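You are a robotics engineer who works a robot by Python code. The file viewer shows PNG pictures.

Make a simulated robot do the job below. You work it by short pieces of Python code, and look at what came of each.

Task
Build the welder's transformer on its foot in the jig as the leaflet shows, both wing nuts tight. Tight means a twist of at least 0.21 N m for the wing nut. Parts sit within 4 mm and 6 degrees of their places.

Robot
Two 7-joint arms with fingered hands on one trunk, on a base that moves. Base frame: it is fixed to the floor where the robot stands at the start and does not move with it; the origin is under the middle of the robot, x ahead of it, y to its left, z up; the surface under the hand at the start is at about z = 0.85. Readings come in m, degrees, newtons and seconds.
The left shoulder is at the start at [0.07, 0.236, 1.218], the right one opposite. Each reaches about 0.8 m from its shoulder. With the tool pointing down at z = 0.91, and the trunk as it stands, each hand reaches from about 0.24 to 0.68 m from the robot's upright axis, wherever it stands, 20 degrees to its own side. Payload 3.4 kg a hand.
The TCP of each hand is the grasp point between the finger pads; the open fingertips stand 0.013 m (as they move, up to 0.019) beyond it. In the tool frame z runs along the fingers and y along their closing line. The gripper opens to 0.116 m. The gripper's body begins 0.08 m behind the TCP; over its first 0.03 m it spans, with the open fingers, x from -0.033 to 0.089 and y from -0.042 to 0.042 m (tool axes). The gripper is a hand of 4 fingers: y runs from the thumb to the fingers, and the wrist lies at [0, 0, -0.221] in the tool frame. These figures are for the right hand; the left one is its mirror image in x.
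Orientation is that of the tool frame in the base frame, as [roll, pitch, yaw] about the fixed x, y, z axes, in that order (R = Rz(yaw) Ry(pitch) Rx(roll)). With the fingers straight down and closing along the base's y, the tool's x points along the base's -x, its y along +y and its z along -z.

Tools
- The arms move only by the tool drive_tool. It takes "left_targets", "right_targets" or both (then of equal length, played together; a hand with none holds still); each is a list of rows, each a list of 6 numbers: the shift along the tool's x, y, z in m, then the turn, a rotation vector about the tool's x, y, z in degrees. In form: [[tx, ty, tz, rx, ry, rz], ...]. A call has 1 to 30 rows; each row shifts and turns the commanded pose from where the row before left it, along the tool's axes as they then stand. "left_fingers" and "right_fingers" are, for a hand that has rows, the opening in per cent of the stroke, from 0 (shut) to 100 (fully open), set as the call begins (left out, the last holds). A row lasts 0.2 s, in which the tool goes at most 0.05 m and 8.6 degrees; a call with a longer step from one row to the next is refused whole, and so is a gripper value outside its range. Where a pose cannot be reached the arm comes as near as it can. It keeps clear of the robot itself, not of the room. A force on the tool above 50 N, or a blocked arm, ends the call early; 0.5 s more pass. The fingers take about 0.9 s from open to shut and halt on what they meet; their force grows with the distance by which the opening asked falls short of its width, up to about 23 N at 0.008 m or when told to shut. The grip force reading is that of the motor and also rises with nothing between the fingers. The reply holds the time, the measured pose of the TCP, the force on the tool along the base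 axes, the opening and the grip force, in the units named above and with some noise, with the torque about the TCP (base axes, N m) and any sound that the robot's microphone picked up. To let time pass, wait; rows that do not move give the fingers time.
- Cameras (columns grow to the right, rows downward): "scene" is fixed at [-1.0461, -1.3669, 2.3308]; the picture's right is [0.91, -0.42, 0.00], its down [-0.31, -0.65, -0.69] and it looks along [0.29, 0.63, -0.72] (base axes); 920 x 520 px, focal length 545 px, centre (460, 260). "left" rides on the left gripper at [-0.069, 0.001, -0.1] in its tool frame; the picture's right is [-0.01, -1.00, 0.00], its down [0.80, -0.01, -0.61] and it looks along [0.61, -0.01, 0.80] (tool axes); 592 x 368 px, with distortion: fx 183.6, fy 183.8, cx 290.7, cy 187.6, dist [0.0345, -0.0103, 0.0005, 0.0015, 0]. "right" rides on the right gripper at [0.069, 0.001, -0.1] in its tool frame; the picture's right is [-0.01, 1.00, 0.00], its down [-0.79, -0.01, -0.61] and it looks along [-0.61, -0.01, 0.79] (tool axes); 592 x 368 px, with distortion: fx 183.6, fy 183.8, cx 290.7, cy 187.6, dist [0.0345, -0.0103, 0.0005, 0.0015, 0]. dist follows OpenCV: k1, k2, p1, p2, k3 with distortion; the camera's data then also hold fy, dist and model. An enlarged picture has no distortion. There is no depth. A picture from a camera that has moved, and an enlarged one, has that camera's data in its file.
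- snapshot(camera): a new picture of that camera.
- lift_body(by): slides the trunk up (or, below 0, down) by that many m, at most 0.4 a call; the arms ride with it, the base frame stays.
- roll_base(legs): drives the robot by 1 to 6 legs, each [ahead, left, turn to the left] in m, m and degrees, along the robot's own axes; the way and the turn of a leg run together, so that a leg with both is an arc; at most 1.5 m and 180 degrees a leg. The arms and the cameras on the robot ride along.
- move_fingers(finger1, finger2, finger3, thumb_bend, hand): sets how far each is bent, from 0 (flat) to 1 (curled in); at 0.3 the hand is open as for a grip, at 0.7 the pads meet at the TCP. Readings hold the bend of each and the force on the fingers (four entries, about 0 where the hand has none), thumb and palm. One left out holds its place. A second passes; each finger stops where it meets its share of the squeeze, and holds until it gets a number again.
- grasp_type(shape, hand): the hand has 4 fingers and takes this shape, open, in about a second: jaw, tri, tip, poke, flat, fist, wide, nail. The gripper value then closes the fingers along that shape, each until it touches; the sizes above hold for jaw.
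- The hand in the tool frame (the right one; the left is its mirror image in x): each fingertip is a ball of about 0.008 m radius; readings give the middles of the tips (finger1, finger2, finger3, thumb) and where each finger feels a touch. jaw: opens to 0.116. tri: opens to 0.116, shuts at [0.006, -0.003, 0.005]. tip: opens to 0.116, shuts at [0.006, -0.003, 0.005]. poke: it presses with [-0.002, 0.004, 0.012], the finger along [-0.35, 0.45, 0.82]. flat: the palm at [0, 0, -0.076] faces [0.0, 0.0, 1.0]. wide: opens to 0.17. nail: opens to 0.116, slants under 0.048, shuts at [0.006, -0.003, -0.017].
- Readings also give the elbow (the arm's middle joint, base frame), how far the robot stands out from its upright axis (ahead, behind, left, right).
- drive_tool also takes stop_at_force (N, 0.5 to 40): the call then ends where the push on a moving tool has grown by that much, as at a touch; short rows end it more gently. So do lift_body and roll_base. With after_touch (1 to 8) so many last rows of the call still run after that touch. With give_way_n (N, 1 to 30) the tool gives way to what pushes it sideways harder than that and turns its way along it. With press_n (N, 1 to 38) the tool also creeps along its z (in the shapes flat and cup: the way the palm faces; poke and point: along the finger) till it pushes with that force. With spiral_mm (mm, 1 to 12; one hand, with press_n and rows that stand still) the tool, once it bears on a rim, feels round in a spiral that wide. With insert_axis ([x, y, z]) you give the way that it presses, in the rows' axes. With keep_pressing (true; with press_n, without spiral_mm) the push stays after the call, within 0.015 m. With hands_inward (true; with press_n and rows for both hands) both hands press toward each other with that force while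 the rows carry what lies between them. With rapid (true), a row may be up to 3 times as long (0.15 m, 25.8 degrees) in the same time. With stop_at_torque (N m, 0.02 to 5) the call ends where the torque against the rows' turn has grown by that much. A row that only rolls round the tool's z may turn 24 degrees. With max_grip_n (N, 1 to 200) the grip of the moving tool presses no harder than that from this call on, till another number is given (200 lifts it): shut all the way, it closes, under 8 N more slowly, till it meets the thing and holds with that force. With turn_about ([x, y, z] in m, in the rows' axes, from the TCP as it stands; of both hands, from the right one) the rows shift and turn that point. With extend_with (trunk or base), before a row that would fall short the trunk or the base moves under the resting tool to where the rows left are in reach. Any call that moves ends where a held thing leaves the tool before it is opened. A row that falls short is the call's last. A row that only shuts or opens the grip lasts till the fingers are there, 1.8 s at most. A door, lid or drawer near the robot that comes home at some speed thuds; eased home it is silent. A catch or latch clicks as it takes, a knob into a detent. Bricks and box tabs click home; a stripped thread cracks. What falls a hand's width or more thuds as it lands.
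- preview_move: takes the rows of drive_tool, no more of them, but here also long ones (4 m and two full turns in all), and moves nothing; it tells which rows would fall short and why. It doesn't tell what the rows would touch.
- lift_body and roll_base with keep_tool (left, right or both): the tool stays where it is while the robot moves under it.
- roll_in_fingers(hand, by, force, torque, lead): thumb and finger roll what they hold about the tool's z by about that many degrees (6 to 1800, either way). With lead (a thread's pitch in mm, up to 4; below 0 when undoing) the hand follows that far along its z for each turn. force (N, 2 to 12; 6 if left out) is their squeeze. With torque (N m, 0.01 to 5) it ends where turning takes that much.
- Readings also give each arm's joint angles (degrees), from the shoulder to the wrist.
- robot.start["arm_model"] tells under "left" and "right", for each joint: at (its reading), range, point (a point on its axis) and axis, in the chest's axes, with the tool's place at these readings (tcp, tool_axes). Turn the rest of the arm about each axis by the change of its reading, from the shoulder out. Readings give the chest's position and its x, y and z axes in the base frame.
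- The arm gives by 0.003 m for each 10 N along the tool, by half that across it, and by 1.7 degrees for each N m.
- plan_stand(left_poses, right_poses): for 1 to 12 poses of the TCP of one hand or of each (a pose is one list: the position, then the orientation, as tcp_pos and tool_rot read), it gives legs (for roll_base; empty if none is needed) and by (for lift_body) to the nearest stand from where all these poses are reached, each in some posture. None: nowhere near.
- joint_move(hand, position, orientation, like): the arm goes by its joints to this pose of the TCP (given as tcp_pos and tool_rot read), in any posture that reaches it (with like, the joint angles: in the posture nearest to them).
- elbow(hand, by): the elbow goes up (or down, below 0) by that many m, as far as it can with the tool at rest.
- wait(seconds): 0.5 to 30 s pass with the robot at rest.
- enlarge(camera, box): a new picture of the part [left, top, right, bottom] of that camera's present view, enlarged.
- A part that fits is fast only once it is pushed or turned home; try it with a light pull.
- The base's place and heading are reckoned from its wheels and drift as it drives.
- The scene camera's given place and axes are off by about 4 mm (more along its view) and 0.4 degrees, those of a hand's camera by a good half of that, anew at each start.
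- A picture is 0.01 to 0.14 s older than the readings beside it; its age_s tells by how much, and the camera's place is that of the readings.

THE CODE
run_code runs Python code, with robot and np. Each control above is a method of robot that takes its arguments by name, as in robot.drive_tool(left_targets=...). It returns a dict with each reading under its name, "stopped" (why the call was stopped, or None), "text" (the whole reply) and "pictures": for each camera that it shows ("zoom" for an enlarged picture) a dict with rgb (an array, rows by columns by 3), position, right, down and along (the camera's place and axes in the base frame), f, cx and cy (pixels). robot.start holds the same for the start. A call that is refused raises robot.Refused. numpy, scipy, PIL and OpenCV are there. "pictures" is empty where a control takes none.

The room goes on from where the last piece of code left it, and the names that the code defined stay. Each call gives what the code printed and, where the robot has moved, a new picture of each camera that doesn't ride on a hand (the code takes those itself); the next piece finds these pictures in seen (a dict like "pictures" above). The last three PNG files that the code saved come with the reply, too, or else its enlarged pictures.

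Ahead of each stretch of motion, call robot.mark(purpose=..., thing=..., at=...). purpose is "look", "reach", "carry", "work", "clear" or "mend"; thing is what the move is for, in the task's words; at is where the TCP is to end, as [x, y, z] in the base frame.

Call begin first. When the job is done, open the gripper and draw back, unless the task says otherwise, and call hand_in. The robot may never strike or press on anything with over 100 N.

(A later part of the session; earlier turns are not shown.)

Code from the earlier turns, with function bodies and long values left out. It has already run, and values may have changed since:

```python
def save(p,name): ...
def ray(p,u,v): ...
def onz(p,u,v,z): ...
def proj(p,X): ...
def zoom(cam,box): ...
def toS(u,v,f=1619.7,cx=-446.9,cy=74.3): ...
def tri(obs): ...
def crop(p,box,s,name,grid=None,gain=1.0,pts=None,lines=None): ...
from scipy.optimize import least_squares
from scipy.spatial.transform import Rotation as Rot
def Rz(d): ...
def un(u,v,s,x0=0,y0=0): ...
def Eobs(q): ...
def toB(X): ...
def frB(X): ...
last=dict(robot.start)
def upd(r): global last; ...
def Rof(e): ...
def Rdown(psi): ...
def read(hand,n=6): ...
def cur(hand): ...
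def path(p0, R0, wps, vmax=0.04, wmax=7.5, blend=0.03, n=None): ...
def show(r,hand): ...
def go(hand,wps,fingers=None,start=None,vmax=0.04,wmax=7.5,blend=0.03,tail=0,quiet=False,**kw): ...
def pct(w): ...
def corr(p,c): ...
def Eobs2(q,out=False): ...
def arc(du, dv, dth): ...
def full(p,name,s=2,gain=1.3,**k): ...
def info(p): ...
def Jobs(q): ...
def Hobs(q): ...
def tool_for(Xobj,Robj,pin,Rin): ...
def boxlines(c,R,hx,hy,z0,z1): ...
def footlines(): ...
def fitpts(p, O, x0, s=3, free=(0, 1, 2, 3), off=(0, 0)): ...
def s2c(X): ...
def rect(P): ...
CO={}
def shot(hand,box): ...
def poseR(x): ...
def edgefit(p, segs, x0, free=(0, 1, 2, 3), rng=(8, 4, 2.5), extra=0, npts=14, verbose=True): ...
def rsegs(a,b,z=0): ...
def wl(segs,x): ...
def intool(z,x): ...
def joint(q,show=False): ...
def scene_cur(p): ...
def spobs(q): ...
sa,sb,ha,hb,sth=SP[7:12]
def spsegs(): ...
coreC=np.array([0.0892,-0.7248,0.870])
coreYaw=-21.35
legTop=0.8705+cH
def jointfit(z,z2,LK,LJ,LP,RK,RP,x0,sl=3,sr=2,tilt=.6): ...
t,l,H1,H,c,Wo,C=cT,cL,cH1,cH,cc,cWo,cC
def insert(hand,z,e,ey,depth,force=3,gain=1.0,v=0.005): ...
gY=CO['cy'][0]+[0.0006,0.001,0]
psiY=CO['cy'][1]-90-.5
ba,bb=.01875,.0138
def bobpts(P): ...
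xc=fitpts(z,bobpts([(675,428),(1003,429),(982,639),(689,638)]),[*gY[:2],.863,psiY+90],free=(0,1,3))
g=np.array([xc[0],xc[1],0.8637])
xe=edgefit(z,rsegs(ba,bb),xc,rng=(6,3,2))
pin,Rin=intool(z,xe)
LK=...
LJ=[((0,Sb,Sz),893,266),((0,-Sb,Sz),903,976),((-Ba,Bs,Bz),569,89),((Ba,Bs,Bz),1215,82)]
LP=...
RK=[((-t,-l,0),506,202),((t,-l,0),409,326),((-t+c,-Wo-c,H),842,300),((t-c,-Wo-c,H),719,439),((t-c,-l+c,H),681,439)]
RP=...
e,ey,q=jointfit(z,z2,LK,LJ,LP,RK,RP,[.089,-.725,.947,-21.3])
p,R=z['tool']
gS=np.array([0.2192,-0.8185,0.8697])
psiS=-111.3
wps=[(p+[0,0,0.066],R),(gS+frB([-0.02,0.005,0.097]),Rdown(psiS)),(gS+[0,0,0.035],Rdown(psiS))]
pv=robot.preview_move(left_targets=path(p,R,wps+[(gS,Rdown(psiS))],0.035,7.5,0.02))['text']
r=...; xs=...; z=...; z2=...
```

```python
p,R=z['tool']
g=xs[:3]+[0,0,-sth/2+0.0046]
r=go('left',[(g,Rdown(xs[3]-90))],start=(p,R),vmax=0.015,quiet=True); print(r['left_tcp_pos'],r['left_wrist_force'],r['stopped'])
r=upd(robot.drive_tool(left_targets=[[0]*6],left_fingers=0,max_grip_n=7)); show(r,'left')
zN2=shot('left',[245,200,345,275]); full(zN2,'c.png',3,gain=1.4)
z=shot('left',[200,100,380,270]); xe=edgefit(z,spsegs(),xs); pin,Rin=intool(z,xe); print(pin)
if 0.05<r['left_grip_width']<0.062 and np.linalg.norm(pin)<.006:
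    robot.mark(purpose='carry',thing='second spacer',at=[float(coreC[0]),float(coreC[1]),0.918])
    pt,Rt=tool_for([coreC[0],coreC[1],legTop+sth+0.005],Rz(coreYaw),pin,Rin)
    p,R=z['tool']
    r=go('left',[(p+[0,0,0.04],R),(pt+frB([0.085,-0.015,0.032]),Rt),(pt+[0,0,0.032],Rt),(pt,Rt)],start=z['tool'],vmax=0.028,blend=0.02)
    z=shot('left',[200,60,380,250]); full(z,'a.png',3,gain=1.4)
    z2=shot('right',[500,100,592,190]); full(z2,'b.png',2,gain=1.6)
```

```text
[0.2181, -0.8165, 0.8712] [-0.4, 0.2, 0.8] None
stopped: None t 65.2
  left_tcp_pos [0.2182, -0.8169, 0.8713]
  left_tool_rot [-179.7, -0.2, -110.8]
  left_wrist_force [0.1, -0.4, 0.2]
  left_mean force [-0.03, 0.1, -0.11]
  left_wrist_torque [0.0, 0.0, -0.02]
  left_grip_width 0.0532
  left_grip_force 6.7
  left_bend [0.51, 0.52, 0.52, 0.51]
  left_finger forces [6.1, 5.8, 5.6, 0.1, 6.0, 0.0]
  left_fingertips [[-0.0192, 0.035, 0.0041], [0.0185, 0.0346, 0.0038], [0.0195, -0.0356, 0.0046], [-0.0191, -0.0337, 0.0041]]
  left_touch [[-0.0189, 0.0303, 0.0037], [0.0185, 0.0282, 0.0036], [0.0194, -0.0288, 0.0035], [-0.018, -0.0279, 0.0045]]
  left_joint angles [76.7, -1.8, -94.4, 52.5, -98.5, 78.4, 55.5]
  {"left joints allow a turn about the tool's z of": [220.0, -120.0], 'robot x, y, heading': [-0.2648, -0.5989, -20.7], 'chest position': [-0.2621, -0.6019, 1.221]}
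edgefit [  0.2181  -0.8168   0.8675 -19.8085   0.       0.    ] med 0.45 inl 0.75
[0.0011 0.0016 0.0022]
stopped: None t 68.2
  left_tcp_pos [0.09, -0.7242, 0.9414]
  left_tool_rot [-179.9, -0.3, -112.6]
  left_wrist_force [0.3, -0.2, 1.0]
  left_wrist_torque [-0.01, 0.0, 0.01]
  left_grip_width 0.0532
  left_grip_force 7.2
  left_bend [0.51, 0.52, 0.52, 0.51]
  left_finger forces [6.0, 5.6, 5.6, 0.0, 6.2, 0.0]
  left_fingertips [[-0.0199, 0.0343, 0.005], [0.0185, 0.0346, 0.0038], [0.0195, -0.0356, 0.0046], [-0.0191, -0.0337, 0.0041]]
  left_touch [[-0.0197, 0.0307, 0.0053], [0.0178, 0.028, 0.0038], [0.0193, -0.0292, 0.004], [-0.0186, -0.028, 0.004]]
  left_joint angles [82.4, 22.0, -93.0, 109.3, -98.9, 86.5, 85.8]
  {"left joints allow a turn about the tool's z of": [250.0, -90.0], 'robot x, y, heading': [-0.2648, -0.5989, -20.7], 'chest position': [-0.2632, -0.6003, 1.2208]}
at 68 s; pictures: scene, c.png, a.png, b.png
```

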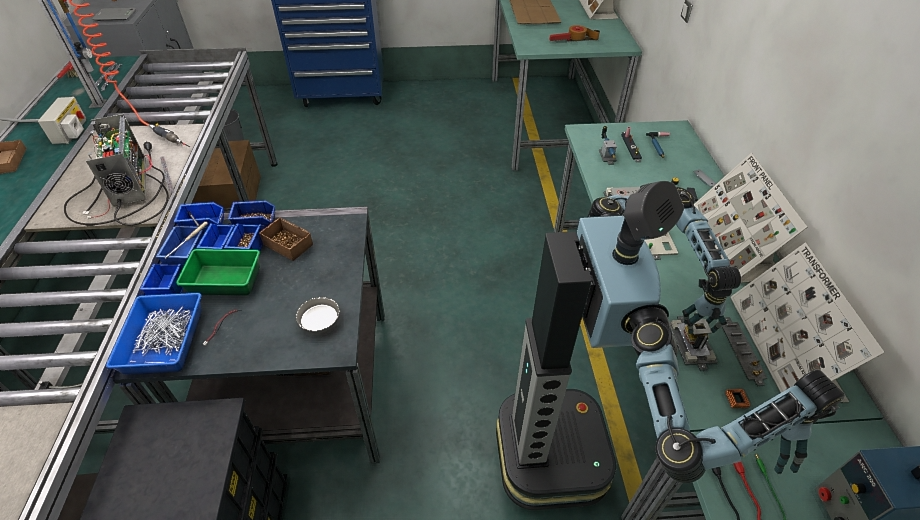

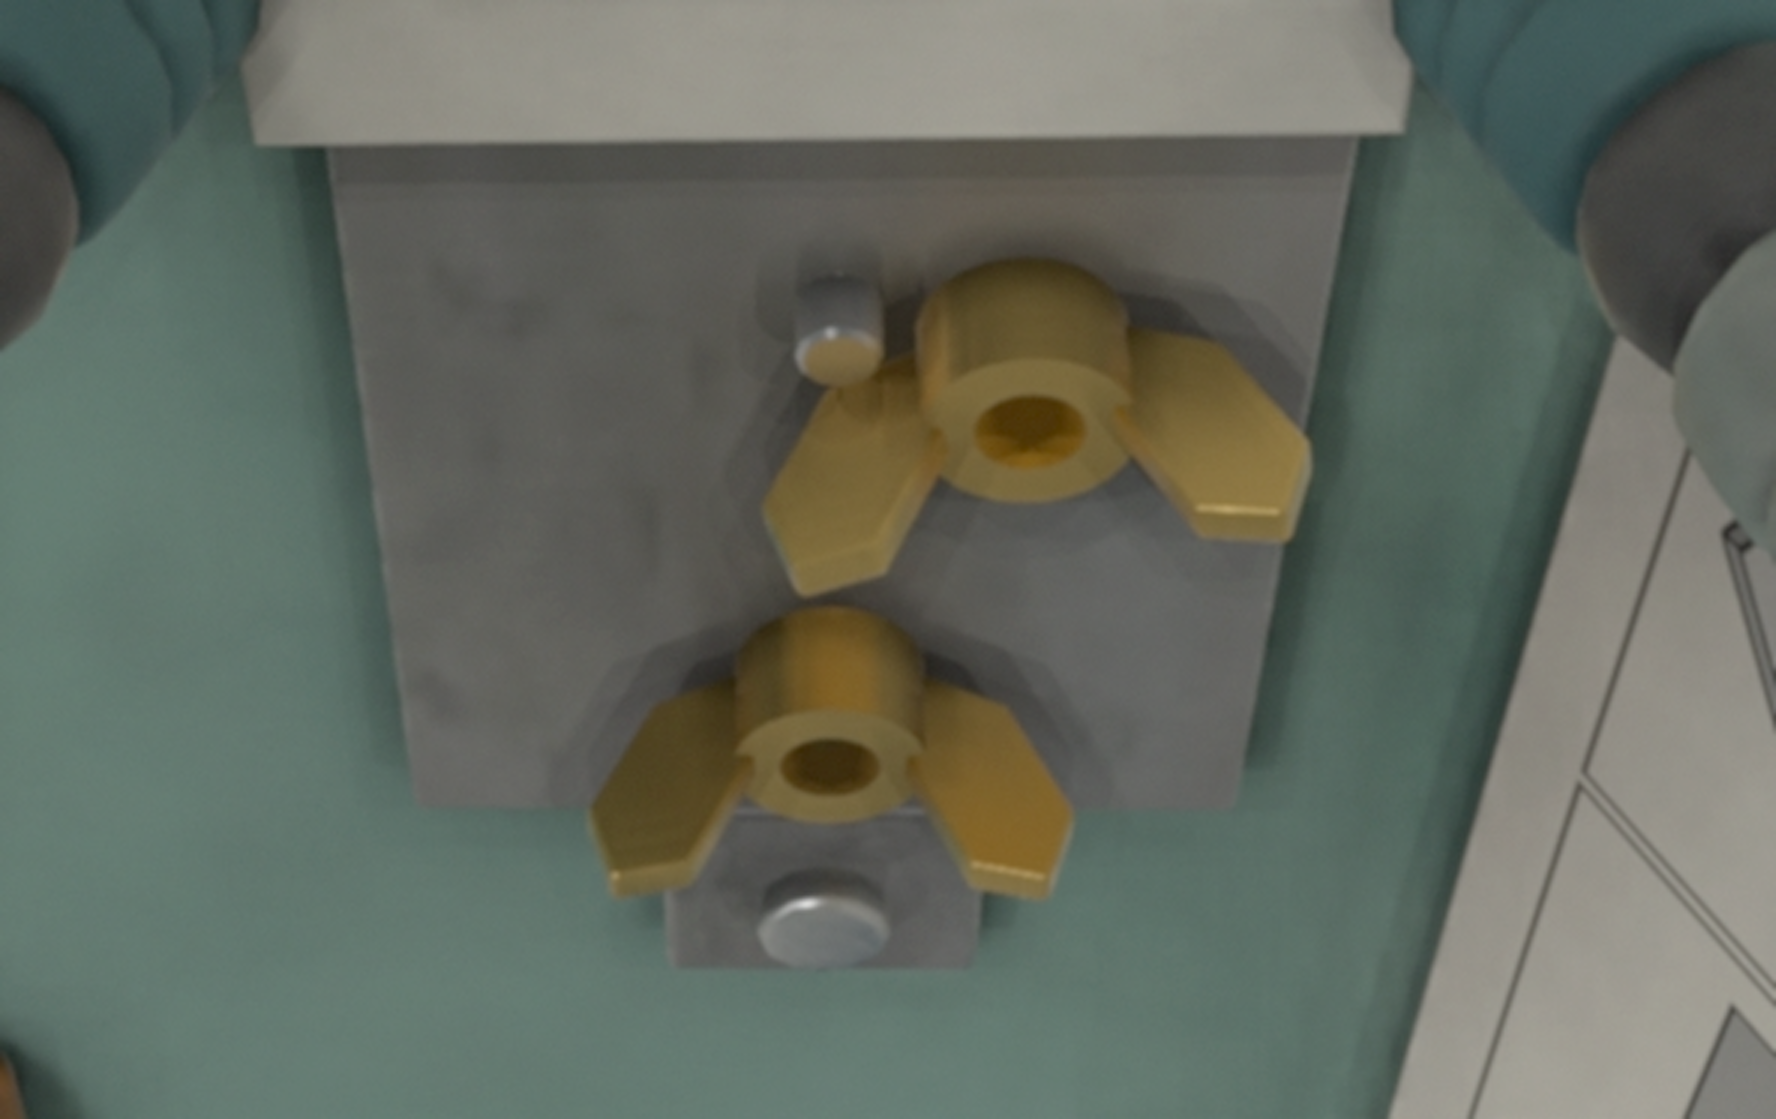

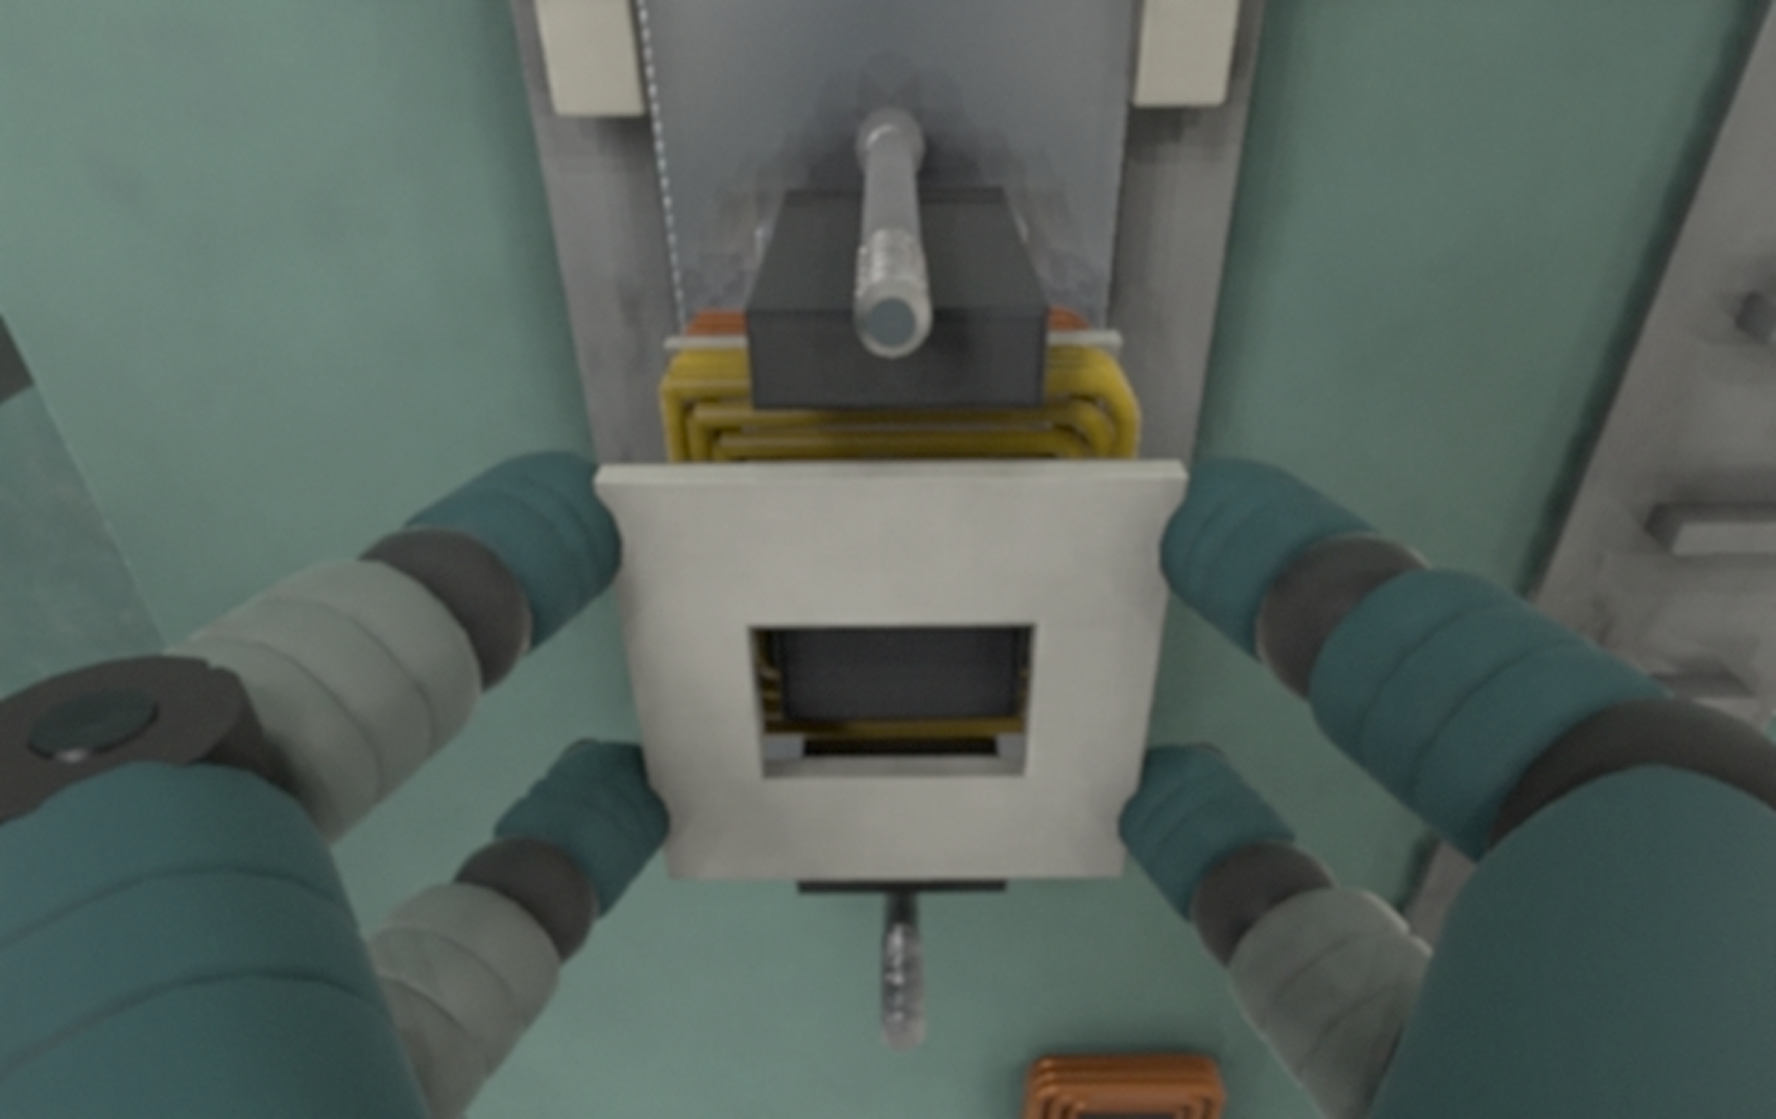

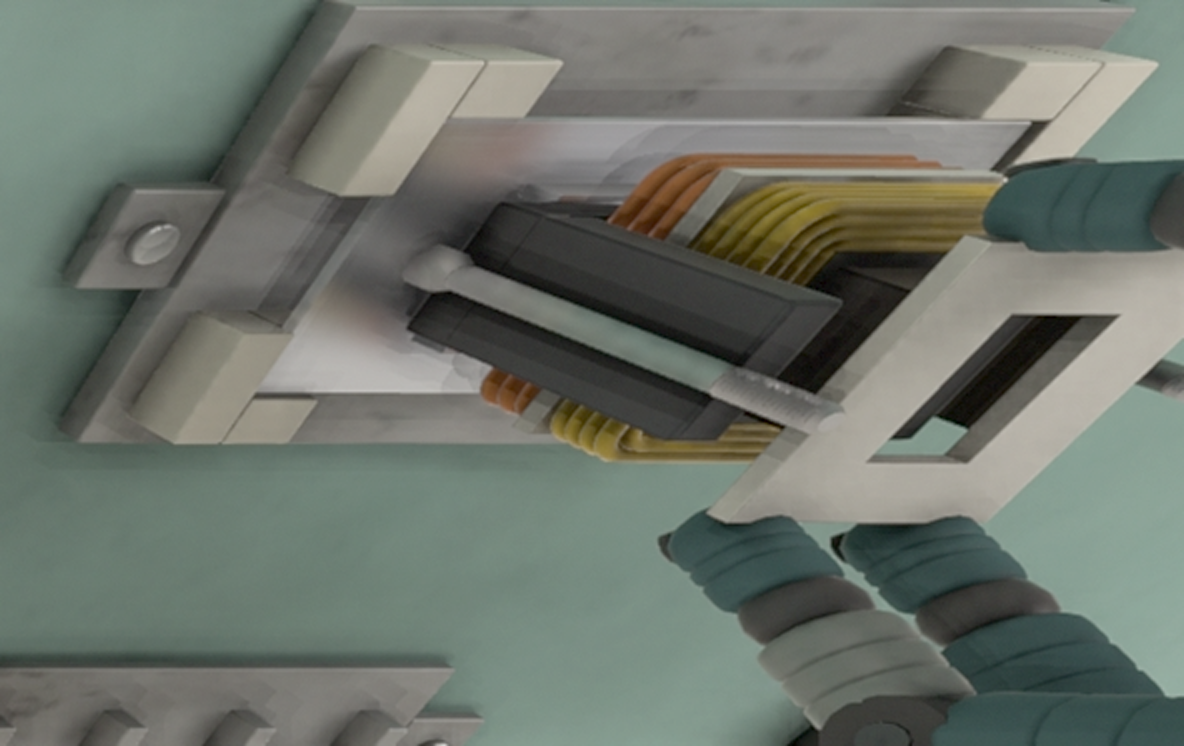

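```python
LK=[((-t,l,H1),746,309),((t,l,H1),1048,305),((-t,l,0),787,190),((t,l,0),1002,188),((-t+c,Wo+c,H),756,408),((t-c,Wo+c,H),1041,405),((-t+c,-C+c,H),787,718),((t-c,-C+c,H),1017,716),((-t+c,-l+c,H),799,892),((t-c,-l+c,H),1005,890)]
LJ=[((0,Sb,Sz),891,321),((0,-Sb,Sz),904,1033),((-Ba,Bs,Bz),555,114),((Ba,Bs,Bz),1222,104)]
LP=[((-sa,sb,0),593,482),((sa,sb,0),1188,478),((sa,-sb,0),1122,876),((-sa,-sb,0),669,879),((-ha,hb,0),748,626),((ha,hb,0),1037,624),((ha,-hb,0),1025,775),((-ha,-hb,0),763,777)]
RK=[((-t,-l,0),505,202),((t,-l,0),408,326),((-t+c,-Wo-c,H),840,300),((t-c,-Wo-c,H),717,440),((t-c,-l+c,H),679,440)]
RP=[((sa,-sb,0),725,523),((sa,-sb,-sth),705,512),((sa,sb,0),986,523),((-ha,-hb,0),1011,314),((-ha,hb,0),1120,315),((ha,-hb,0),866,462),((ha,hb,0),970,462)]
e,ey,q=jointfit(z,z2,LK,LJ,LP,RK,RP,[.089,-.725,.939,-21.3])
if np.abs(e[:2]).max()<.003:
    z0=z['tool'][0][2]
    r=insert('left',z,e,ey*.7,e[2]-0.0455+0.004,force=3,gain=.9)
    z=shot('left',[200,70,380,240]); full(z,'a.png',2,gain=1.5); print(z['tool'][0],z0-z['tool'][0][2])
    z2=shot('right',[500,100,592,190]); full(z2,'b.png',2,gain=1.6)
```

```text
jig [  0.0901  -0.7243   0.8483 -21.2345] core in jig [ 0.0004 -0.     -0.3147] 
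part [  0.0893  -0.7247   0.9374 -21.6137  -0.144   -0.2971] dr [ 0.0017  0.0004 -0.     -0.0203 -0.0459 -0.0258] rms 0.71 max 2.51
part-core [-0.0009 -0.0006  0.0686] yaw -0.06450812513633197
stopped: stopped in row 7 (left hand): the force on the tool changed by as much as was asked; the commanded pose now lies on the row's line, as far along as the tool got t 70.3
  left_tcp_pos [0.0905, -0.7248, 0.9169]
  left_tool_rot [-179.9, -0.3, -112.6]
  left_wrist_force [0.1, -0.3, 1.0]
  left_wrist_torque [0.03, -0.03, 0.04]
  left_grip_width 0.0524
  left_grip_force 7.0
  left_bend [0.51, 0.52, 0.52, 0.52]
  left_finger forces [5.6, 5.8, 5.6, 0.0, 5.8, 0.0]
  left_fingertips [[-0.0199, 0.0343, 0.005], [0.0188, 0.0343, 0.0044], [0.0182, -0.0339, 0.0043], [-0.0191, -0.0337, 0.0041]]
  left_touch [[-0.0191, 0.0292, 0.0048], [0.0177, 0.0285, 0.0036], [0.0192, -0.0289, 0.0044], [-0.0183, -0.0282, 0.0038]]
  left_joint angles [80.3, 21.7, -95.0, 107.9, -101.6, 84.3, 85.3]
  {"left joints allow a turn about the tool's z of": [250.0, -90.0], 'robot x, y, heading': [-0.2648, -0.5989, -20.7], 'chest position': [-0.2632, -0.6003, 1.2207], 'stopped in row 7 (left hand)': "the force on the tool changed by as much as was asked; the commanded pose now lies on the row's line, as far along as the tool got"}
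[ 0.0919 -0.7251  0.9182] 0.021067531684234364
at 70 s; pictures: scene, a.png, b.png
```

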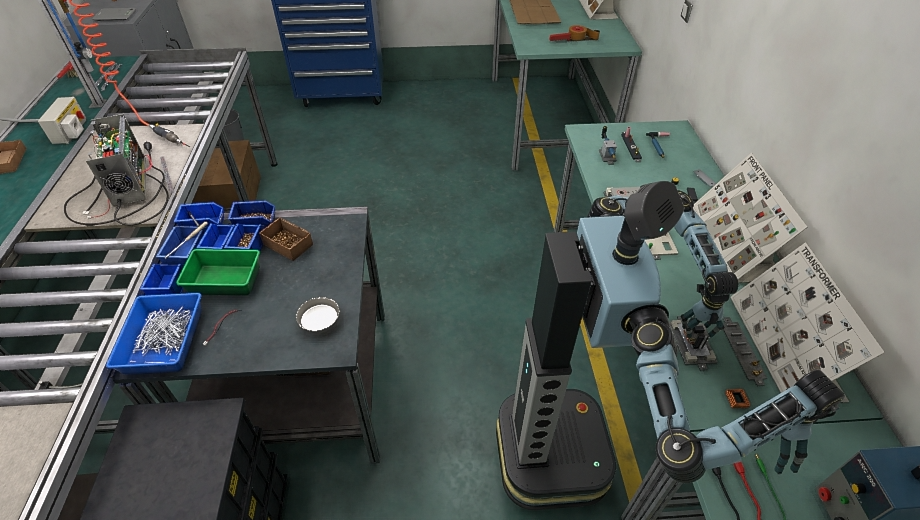

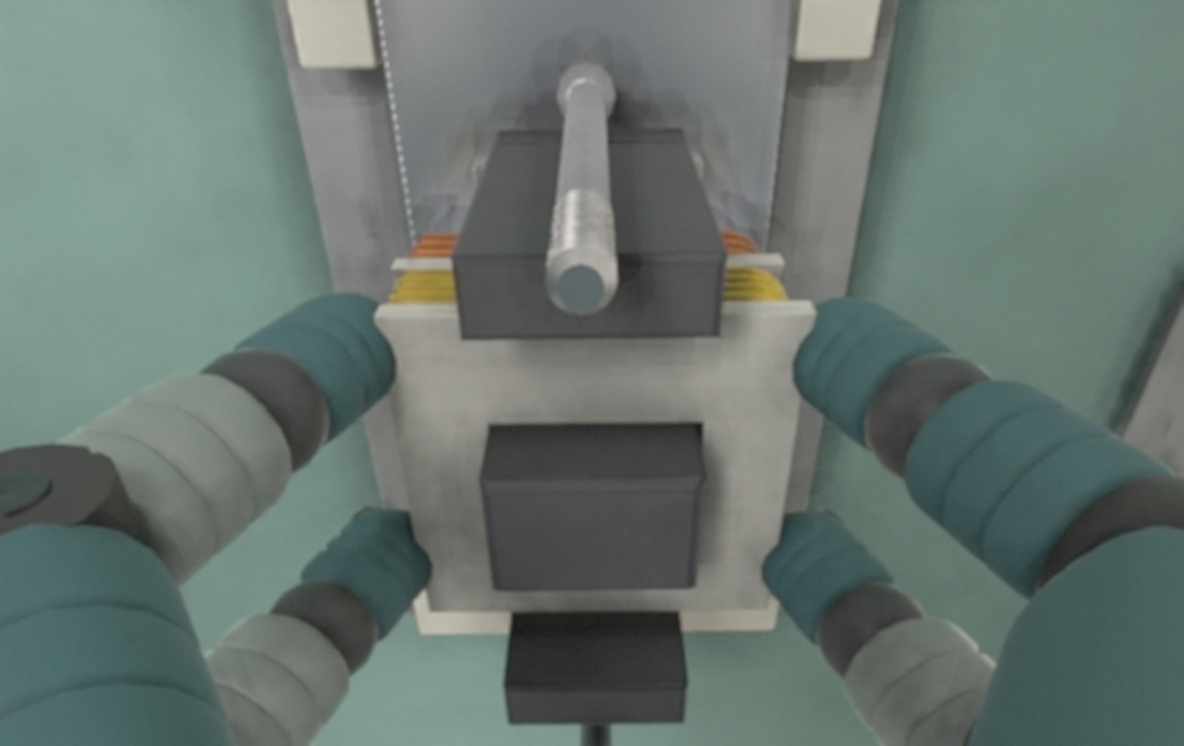

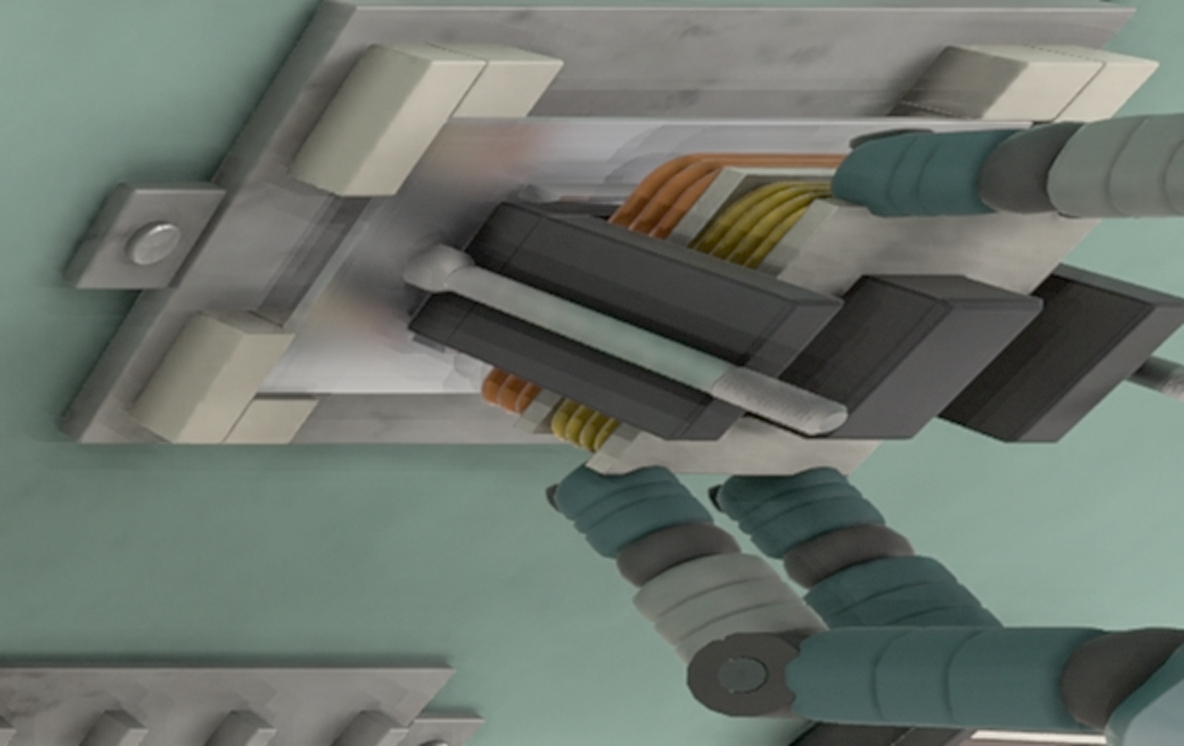

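```python
def go2(lw,rw,lstart=None,rstart=None,lf=None,rf=None,vmax=0.04,wmax=7.5,blend=0.025,preview=False,**kw):
    ls=lstart or cur('left'); rs=rstart or cur('right')
    n=max(len(path(*ls,lw,vmax,wmax,blend)),len(path(*rs,rw,vmax,wmax,blend)))
    a=dict(left_targets=path(*ls,lw,vmax,wmax,blend,n=n),right_targets=path(*rs,rw,vmax,wmax,blend,n=n))
    if preview: return robot.preview_move(**a)['text']
    if lf is not None: a['left_fingers']=float(lf)
    if rf is not None: a['right_fingers']=float(rf)
    r=upd(robot.drive_tool(**a,**kw)); return r
p,R=z['tool']
g3=CO['c3'][0].copy(); g3[2]=0.8637; psi3=CO['c3'][1]+180
lw=[(p+[0,0,0.062],R),(p+frB([0,0.23,0.09]),R)]
rw=[(g3+[0,0,0.10],Rdown(psi3)),(g3+[0,0,0.045],Rdown(psi3))]
pv=go2(lw,rw,lstart=(p,R),preview=True);print(pv)
robot.mark(purpose='clear',thing='second spacer',at=[float(x) for x in lw[-1][0]])
r=upd(robot.drive_tool(left_targets=[[0]*6],left_fingers=pct(0.072)))
robot.mark(purpose='reach',thing='second copper coil',at=[float(x) for x in g3])
r=go2(lw,rw,lstart=(p,R),rf=pct(0.076),vmax=0.036); show(r,'right')
z=shot('right',[200,80,380,230]); full(z,'a.png',3,gain=1.5); print(z['tool'][0])
z2=shot('left',[230,200,350,300]); full(z2,'b.png',2,gain=1.6)
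zK=zoom('scene',[630,140,783,226]); full(zK,'c.png',2,gain=1.2)
```

```text
every row is in reach
left fingertips at the last pose, as now bent (base frame): [[0.148, -0.479, 1.002], [0.134, -0.515, 1.004], [0.197, -0.541, 1.004], [0.211, -0.506, 1.004]]
right fingertips at the last pose, as now bent (base frame): [[0.075, -0.875, 0.905], [0.111, -0.889, 0.905], [0.061, -1.011, 0.905], [0.026, -0.997, 0.905]]
stopped: None t 74.8
  right_tcp_pos [0.0696, -0.9424, 0.9094]
  right_tool_rot [-179.9, 0.0, 157.7]
  right_wrist_force [-0.3, -0.1, 0.3]
  right_wrist_torque [0.0, 0.02, 0.01]
  right_grip_width 0.0761
  right_grip_force 0.1
  right_bend [0.44, 0.44, 0.44, 0.43]
  right_finger forces [0.0, 0.1, 0.1, 0.1, 0.0, 0.0]
  right_fingertips [[0.0189, 0.0464, 0.0051], [-0.0197, 0.0458, 0.0052], [-0.0199, -0.0467, 0.0051], [0.0184, -0.0461, 0.0047]]
  right_joint angles [-63.8, 137.4, 42.3, 111.7, 98.8, -56.6, -30.0]
  {"left joints allow a turn about the tool's z of": [230.0, -110.0], "right joints allow a turn about the tool's z of": [200.0, -140.0], 'robot x, y, heading': [-0.2648, -0.5989, -20.7], 'chest position': [-0.2611, -0.6006, 1.2192]}
[ 0.068  -0.9434  0.9086]
at 75 s; pictures: scene, a.png, b.png, c.png
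```

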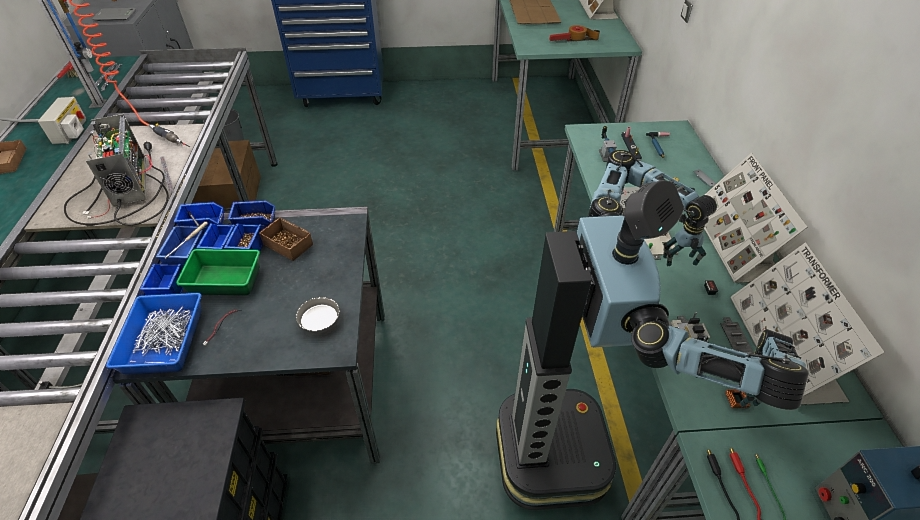

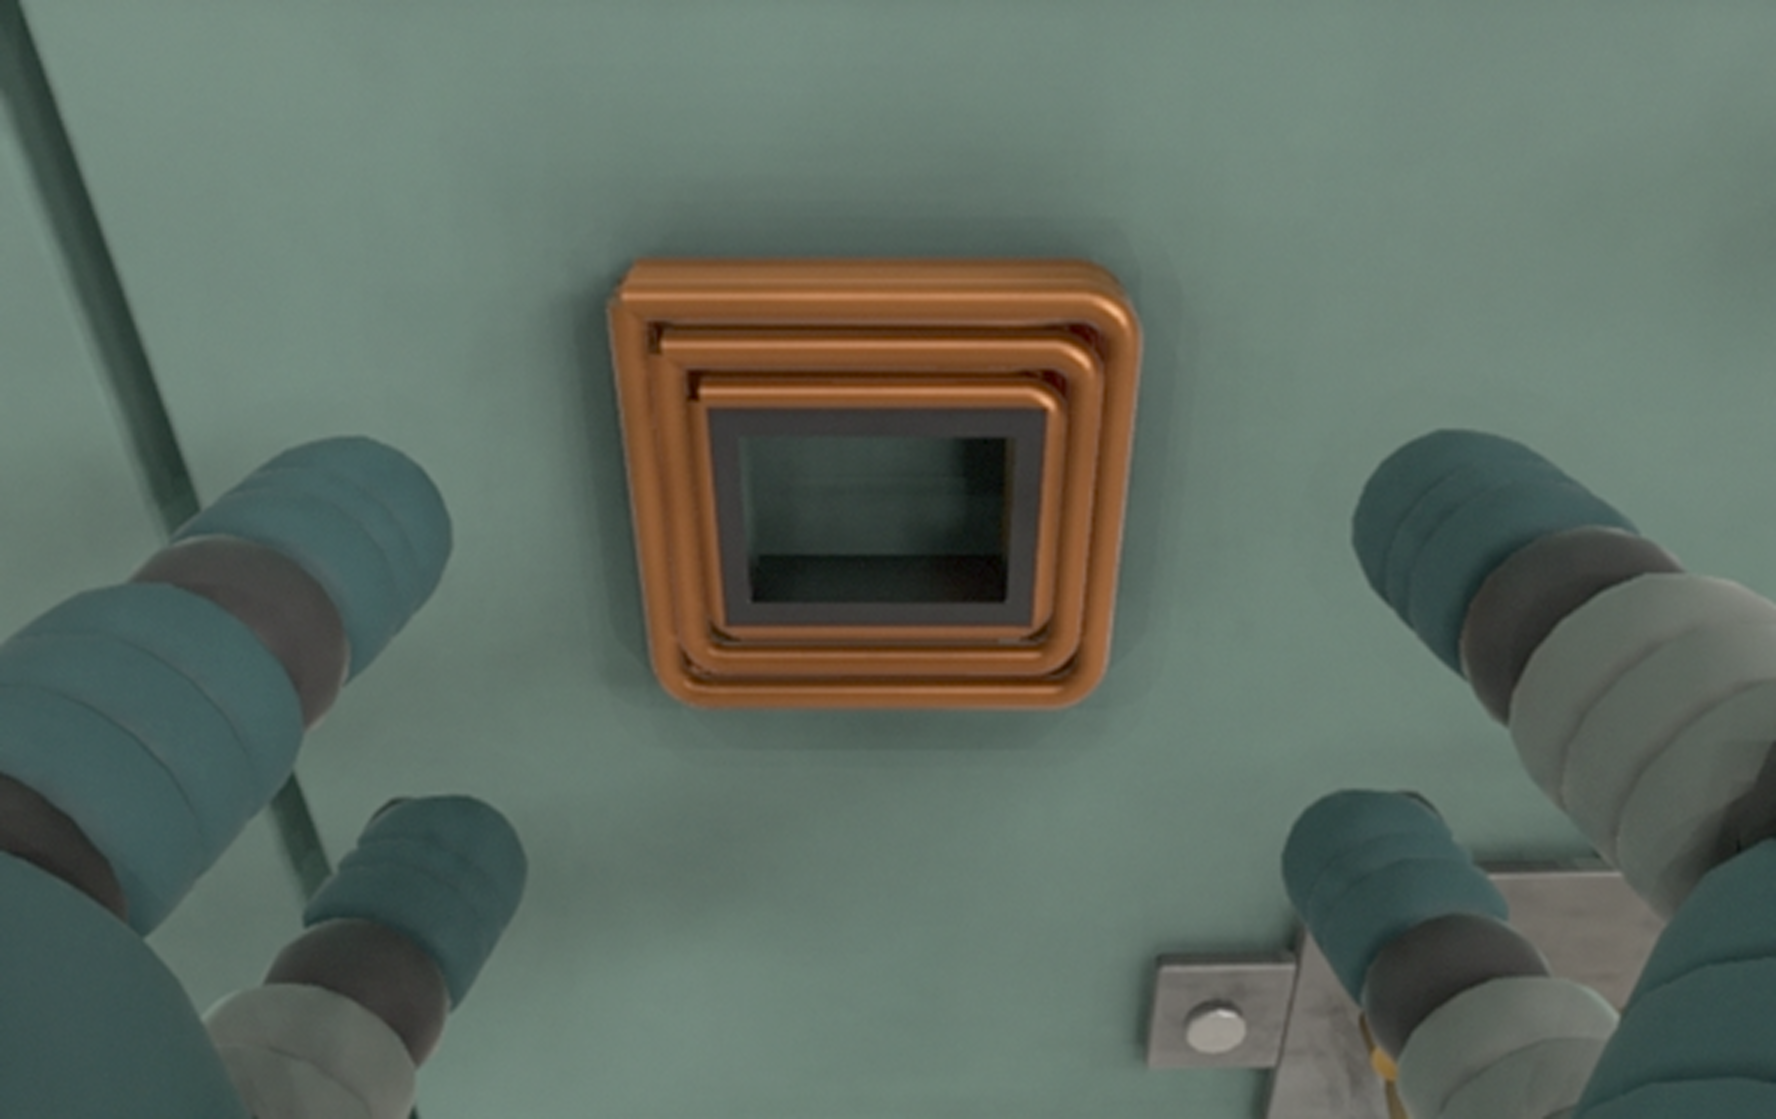

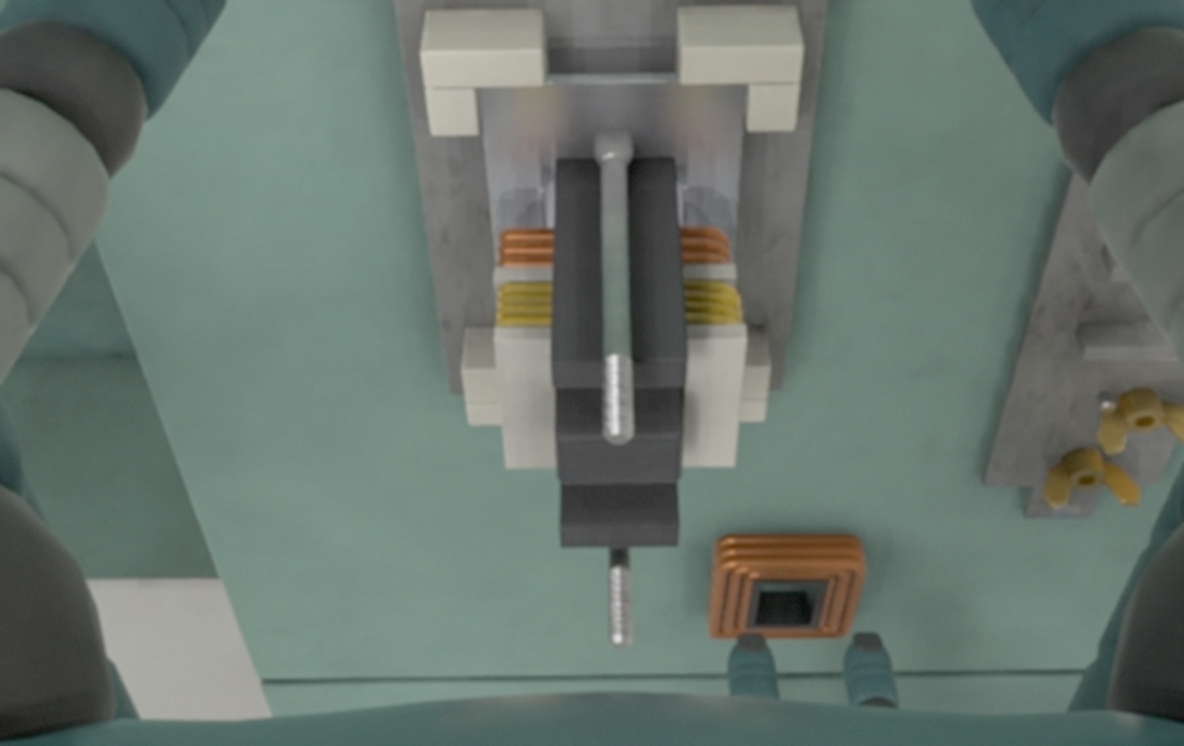

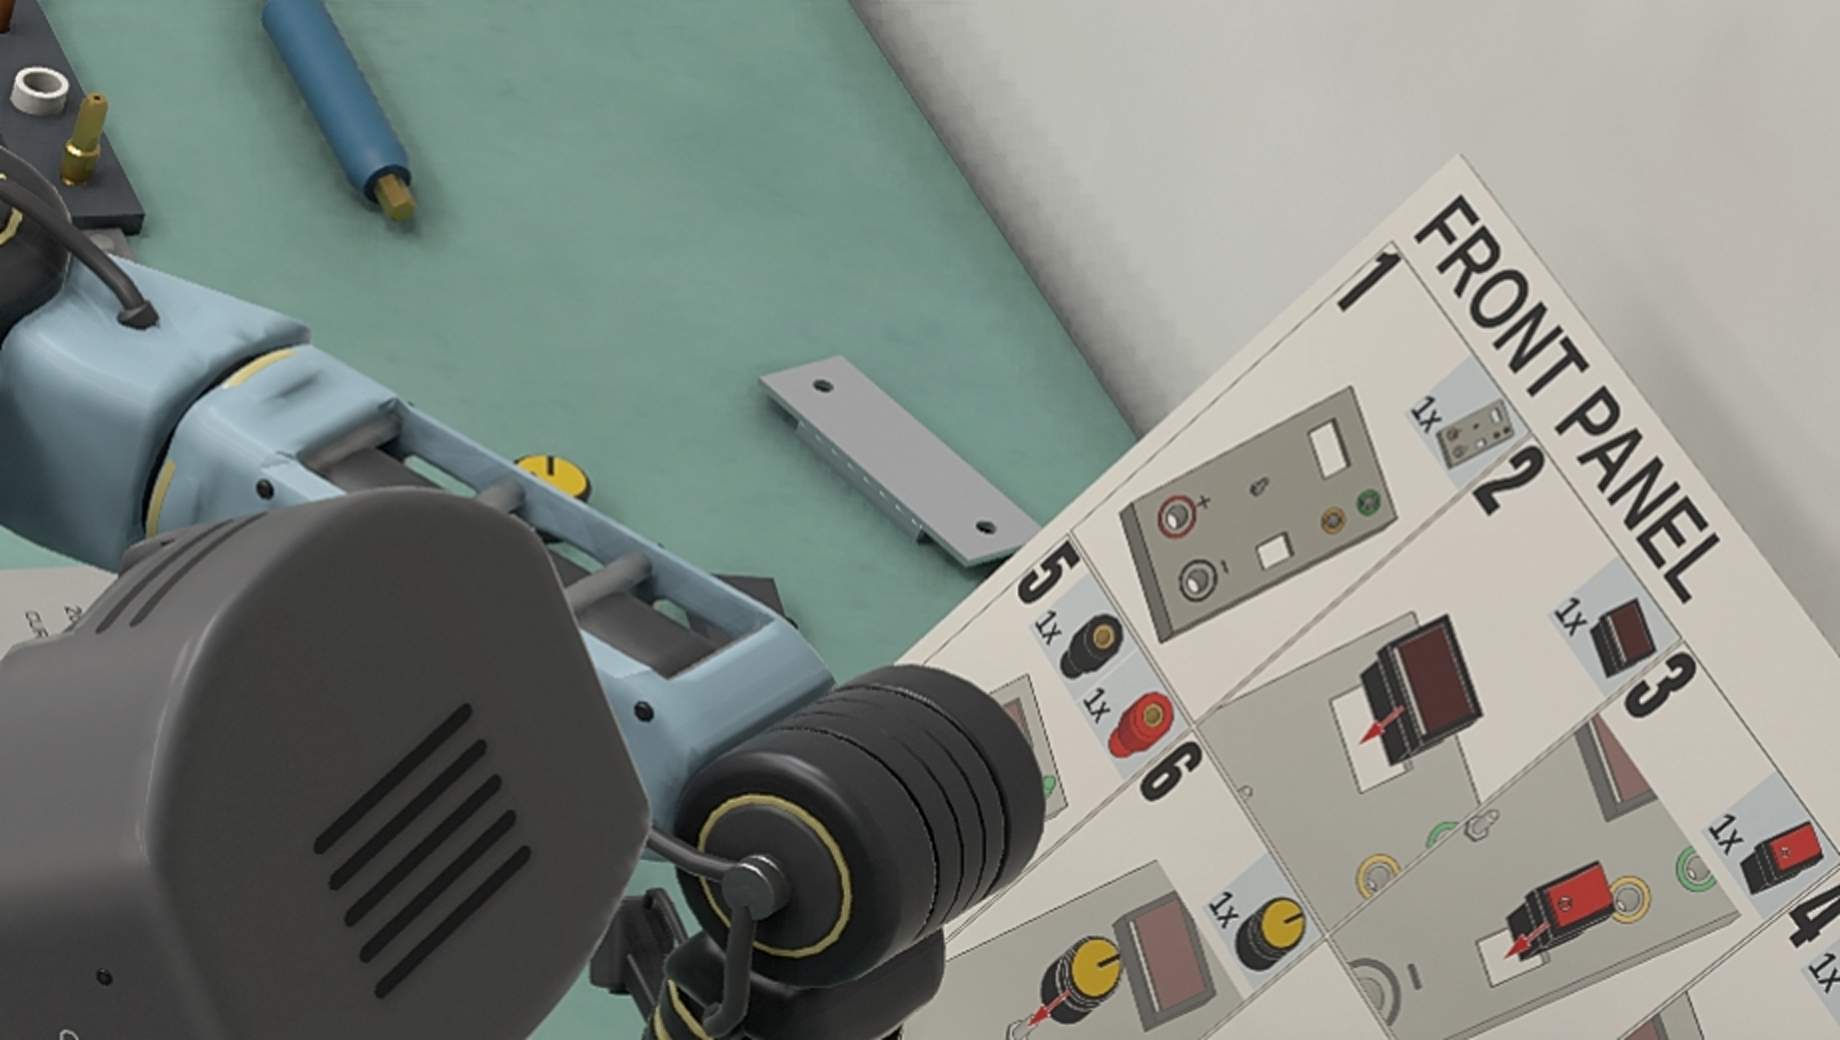

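```python
AM=robot.start['arm_model']
def fk(hand,qd):
    m=AM[hand];R=np.eye(3);t_=np.zeros(3);pts=[]
    for i in range(7):
        ax=np.array(m['axis'][i]);pt=np.array(m['point'][i]);pts.append(R@pt+t_)
        Ri=Rot.from_rotvec(ax/np.linalg.norm(ax)*np.radians(qd[i]-m['at'][i])).as_matrix()
        t_=R@(pt-Ri@pt)+t_;R=R@Ri
    return R@np.array(m['tcp'])+t_,R@np.array(m['tool_axes']).T,pts
def chest(): return np.array(last['chest position']),np.array(last['chest axes']).T
def ik(hand,P,Rt,q0,ch=None,w=0.002):
    c,A=ch or chest();Pc=A.T@(np.array(P)-c);Rc=A.T@Rt;rg=np.array(AM[hand]['range'])
    def f(q):
        p,R,_=fk(hand,q);return np.r_[(p-Pc)*1000,Rot.from_matrix(R.T@Rc).as_rotvec(degrees=True)*3,(q-q0)*w]
    s=least_squares(f,np.clip(q0,rg[:,0]+.5,rg[:,1]-.5),bounds=(rg[:,0],rg[:,1]));pts=fk(hand,s.x)[2]
    return np.round(s.x,1),round(float(np.linalg.norm(s.fun[:6])),2),np.round(A@pts[3]+c,3)
qr=np.array(last['right_joint angles']);c_,A_=chest();pp,RR,pts=fk('right',qr);print(A_@pp+c_,last['right_tcp_pos'],A_@pts[3]+c_,last['right_elbow'],toB(last['right_elbow']))
for nm,P,psi in(('coil',g3,psi3),('jig hi',[.089,-.725,.98],68.7),('jig',[.089,-.725,.93],68.7)):
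    print(nm,ik('right',P,Rdown(psi),qr))
    for q0 in([80,40,95,110,95,-85,0],[80,40,-95,110,-95,85,0],[80,40,95,110,-95,85,0],[80,40,-95,110,95,-85,0]): print('    ',ik('right',P,Rdown(psi),np.array(q0,float)))
p,R=z['tool']
rows=path(p,R,[(g3,Rdown(psi3)),(g3+[0,0,.05],Rdown(psi3)),([.089,-.725,.985],Rdown(68.7)),([.089,-.725,.93],Rdown(68.7))])
print(robot.preview_move(right_targets=rows)['text'])
```

```text
[ 0.0677 -0.9417  0.9106] [0.0696, -0.9424, 0.9094] [-0.1526 -1.0742  1.2957] [-0.1553, -1.0739, 1.2956] [ 0.2399 -1.0582  1.2956]
coil (array([-66. , 144.5,  34.1, 107.5, 100.4, -45.9, -30.4]), 0.0, array([-0.125, -1.058,  1.293]))
     (array([111.9, -23. , 147. , 113.6, -75.9, -57.1, 172. ]), 86.11, array([-0.016, -0.844,  1.293]))
     (array([  66.9,   53.2,  -86.7,  107.4, -107.8,   79.6,  147.1]), 0.0, array([-0.191, -1.093,  1.148]))
     (array([  17. ,   20.7,  -19.5,  107.5, -152.5,  115. ,  118.1]), 0.0, array([-0.217, -0.962,  0.98 ]))
     (array([  79.2,   52.6, -101.3,  107.4,   77.4,  -73.1,  -31. ]), 0.0, array([-0.18 , -1.096,  1.179]))
jig hi (array([-66. , 147. ,  64.8, 123.3,  99.5, -56.1,  85.2]), 55.95, array([-0.113, -1.042,  1.308]))
     (array([  70.7,  -23. ,  147. ,    2. ,  164. , -115. ,   21.7]), 300.13, array([-0.028, -0.84 ,  1.111]))
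     (array([ 87.9,  18.8, -91.2, 107.3, -92.5,  88.7, -90.9]), 0.0, array([-0.052, -0.995,  1.209]))
     (array([  -0.2,  -18.4,   -9.9,  127. , -164. ,  115. ,  172. ]), 139.01, array([-0.224, -0.768,  0.961]))
     (array([ 88.1,  18.8, -91.4, 107.3,  87.7, -88.5,  89.2]), 0.0, array([-0.052, -0.995,  1.21 ]))
jig (array([-66. , 147. ,  56.1, 124.9,  93.8, -46.5,  86.3]), 69.72, array([-0.113, -1.044,  1.304]))
     (array([  64.5,  -23. ,  147. ,    2. ,  164. , -108.1,   27.6]), 290.76, array([-0.04 , -0.836,  1.087]))
     (array([ 84.9,  18.2, -97.1, 105.8, -97.1,  82.9, -91. ]), 0.0, array([-0.052, -0.992,  1.193]))
     (array([   1. ,  -16.8,   -9.3,  119.4, -164. ,  115. ,  172. ]), 128.24, array([-0.221, -0.777,  0.96 ]))
     (array([ 80.3,  18.6, -92.7, 105.8,  79.5, -86.9,  88.4]), 0.0, array([-0.055, -0.993,  1.173]))
right hand would fall short: row 9, 10, 11, 12, 13, 14, 15, 16, 17 (row 9: joint 1, 2 at its end (1 is at the shoulder); short by 0.016 m and 6.0 degrees; another posture of the arm reaches the last pose; with extend_with the robot looks for a place from which the rows are in reach)
right fingertips at the last pose, as now bent (base frame): [[0.139, -0.724, 0.927], [0.125, -0.759, 0.927], [0.039, -0.726, 0.927], [0.053, -0.691, 0.927]]
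at 75 s; pictures: scene
```

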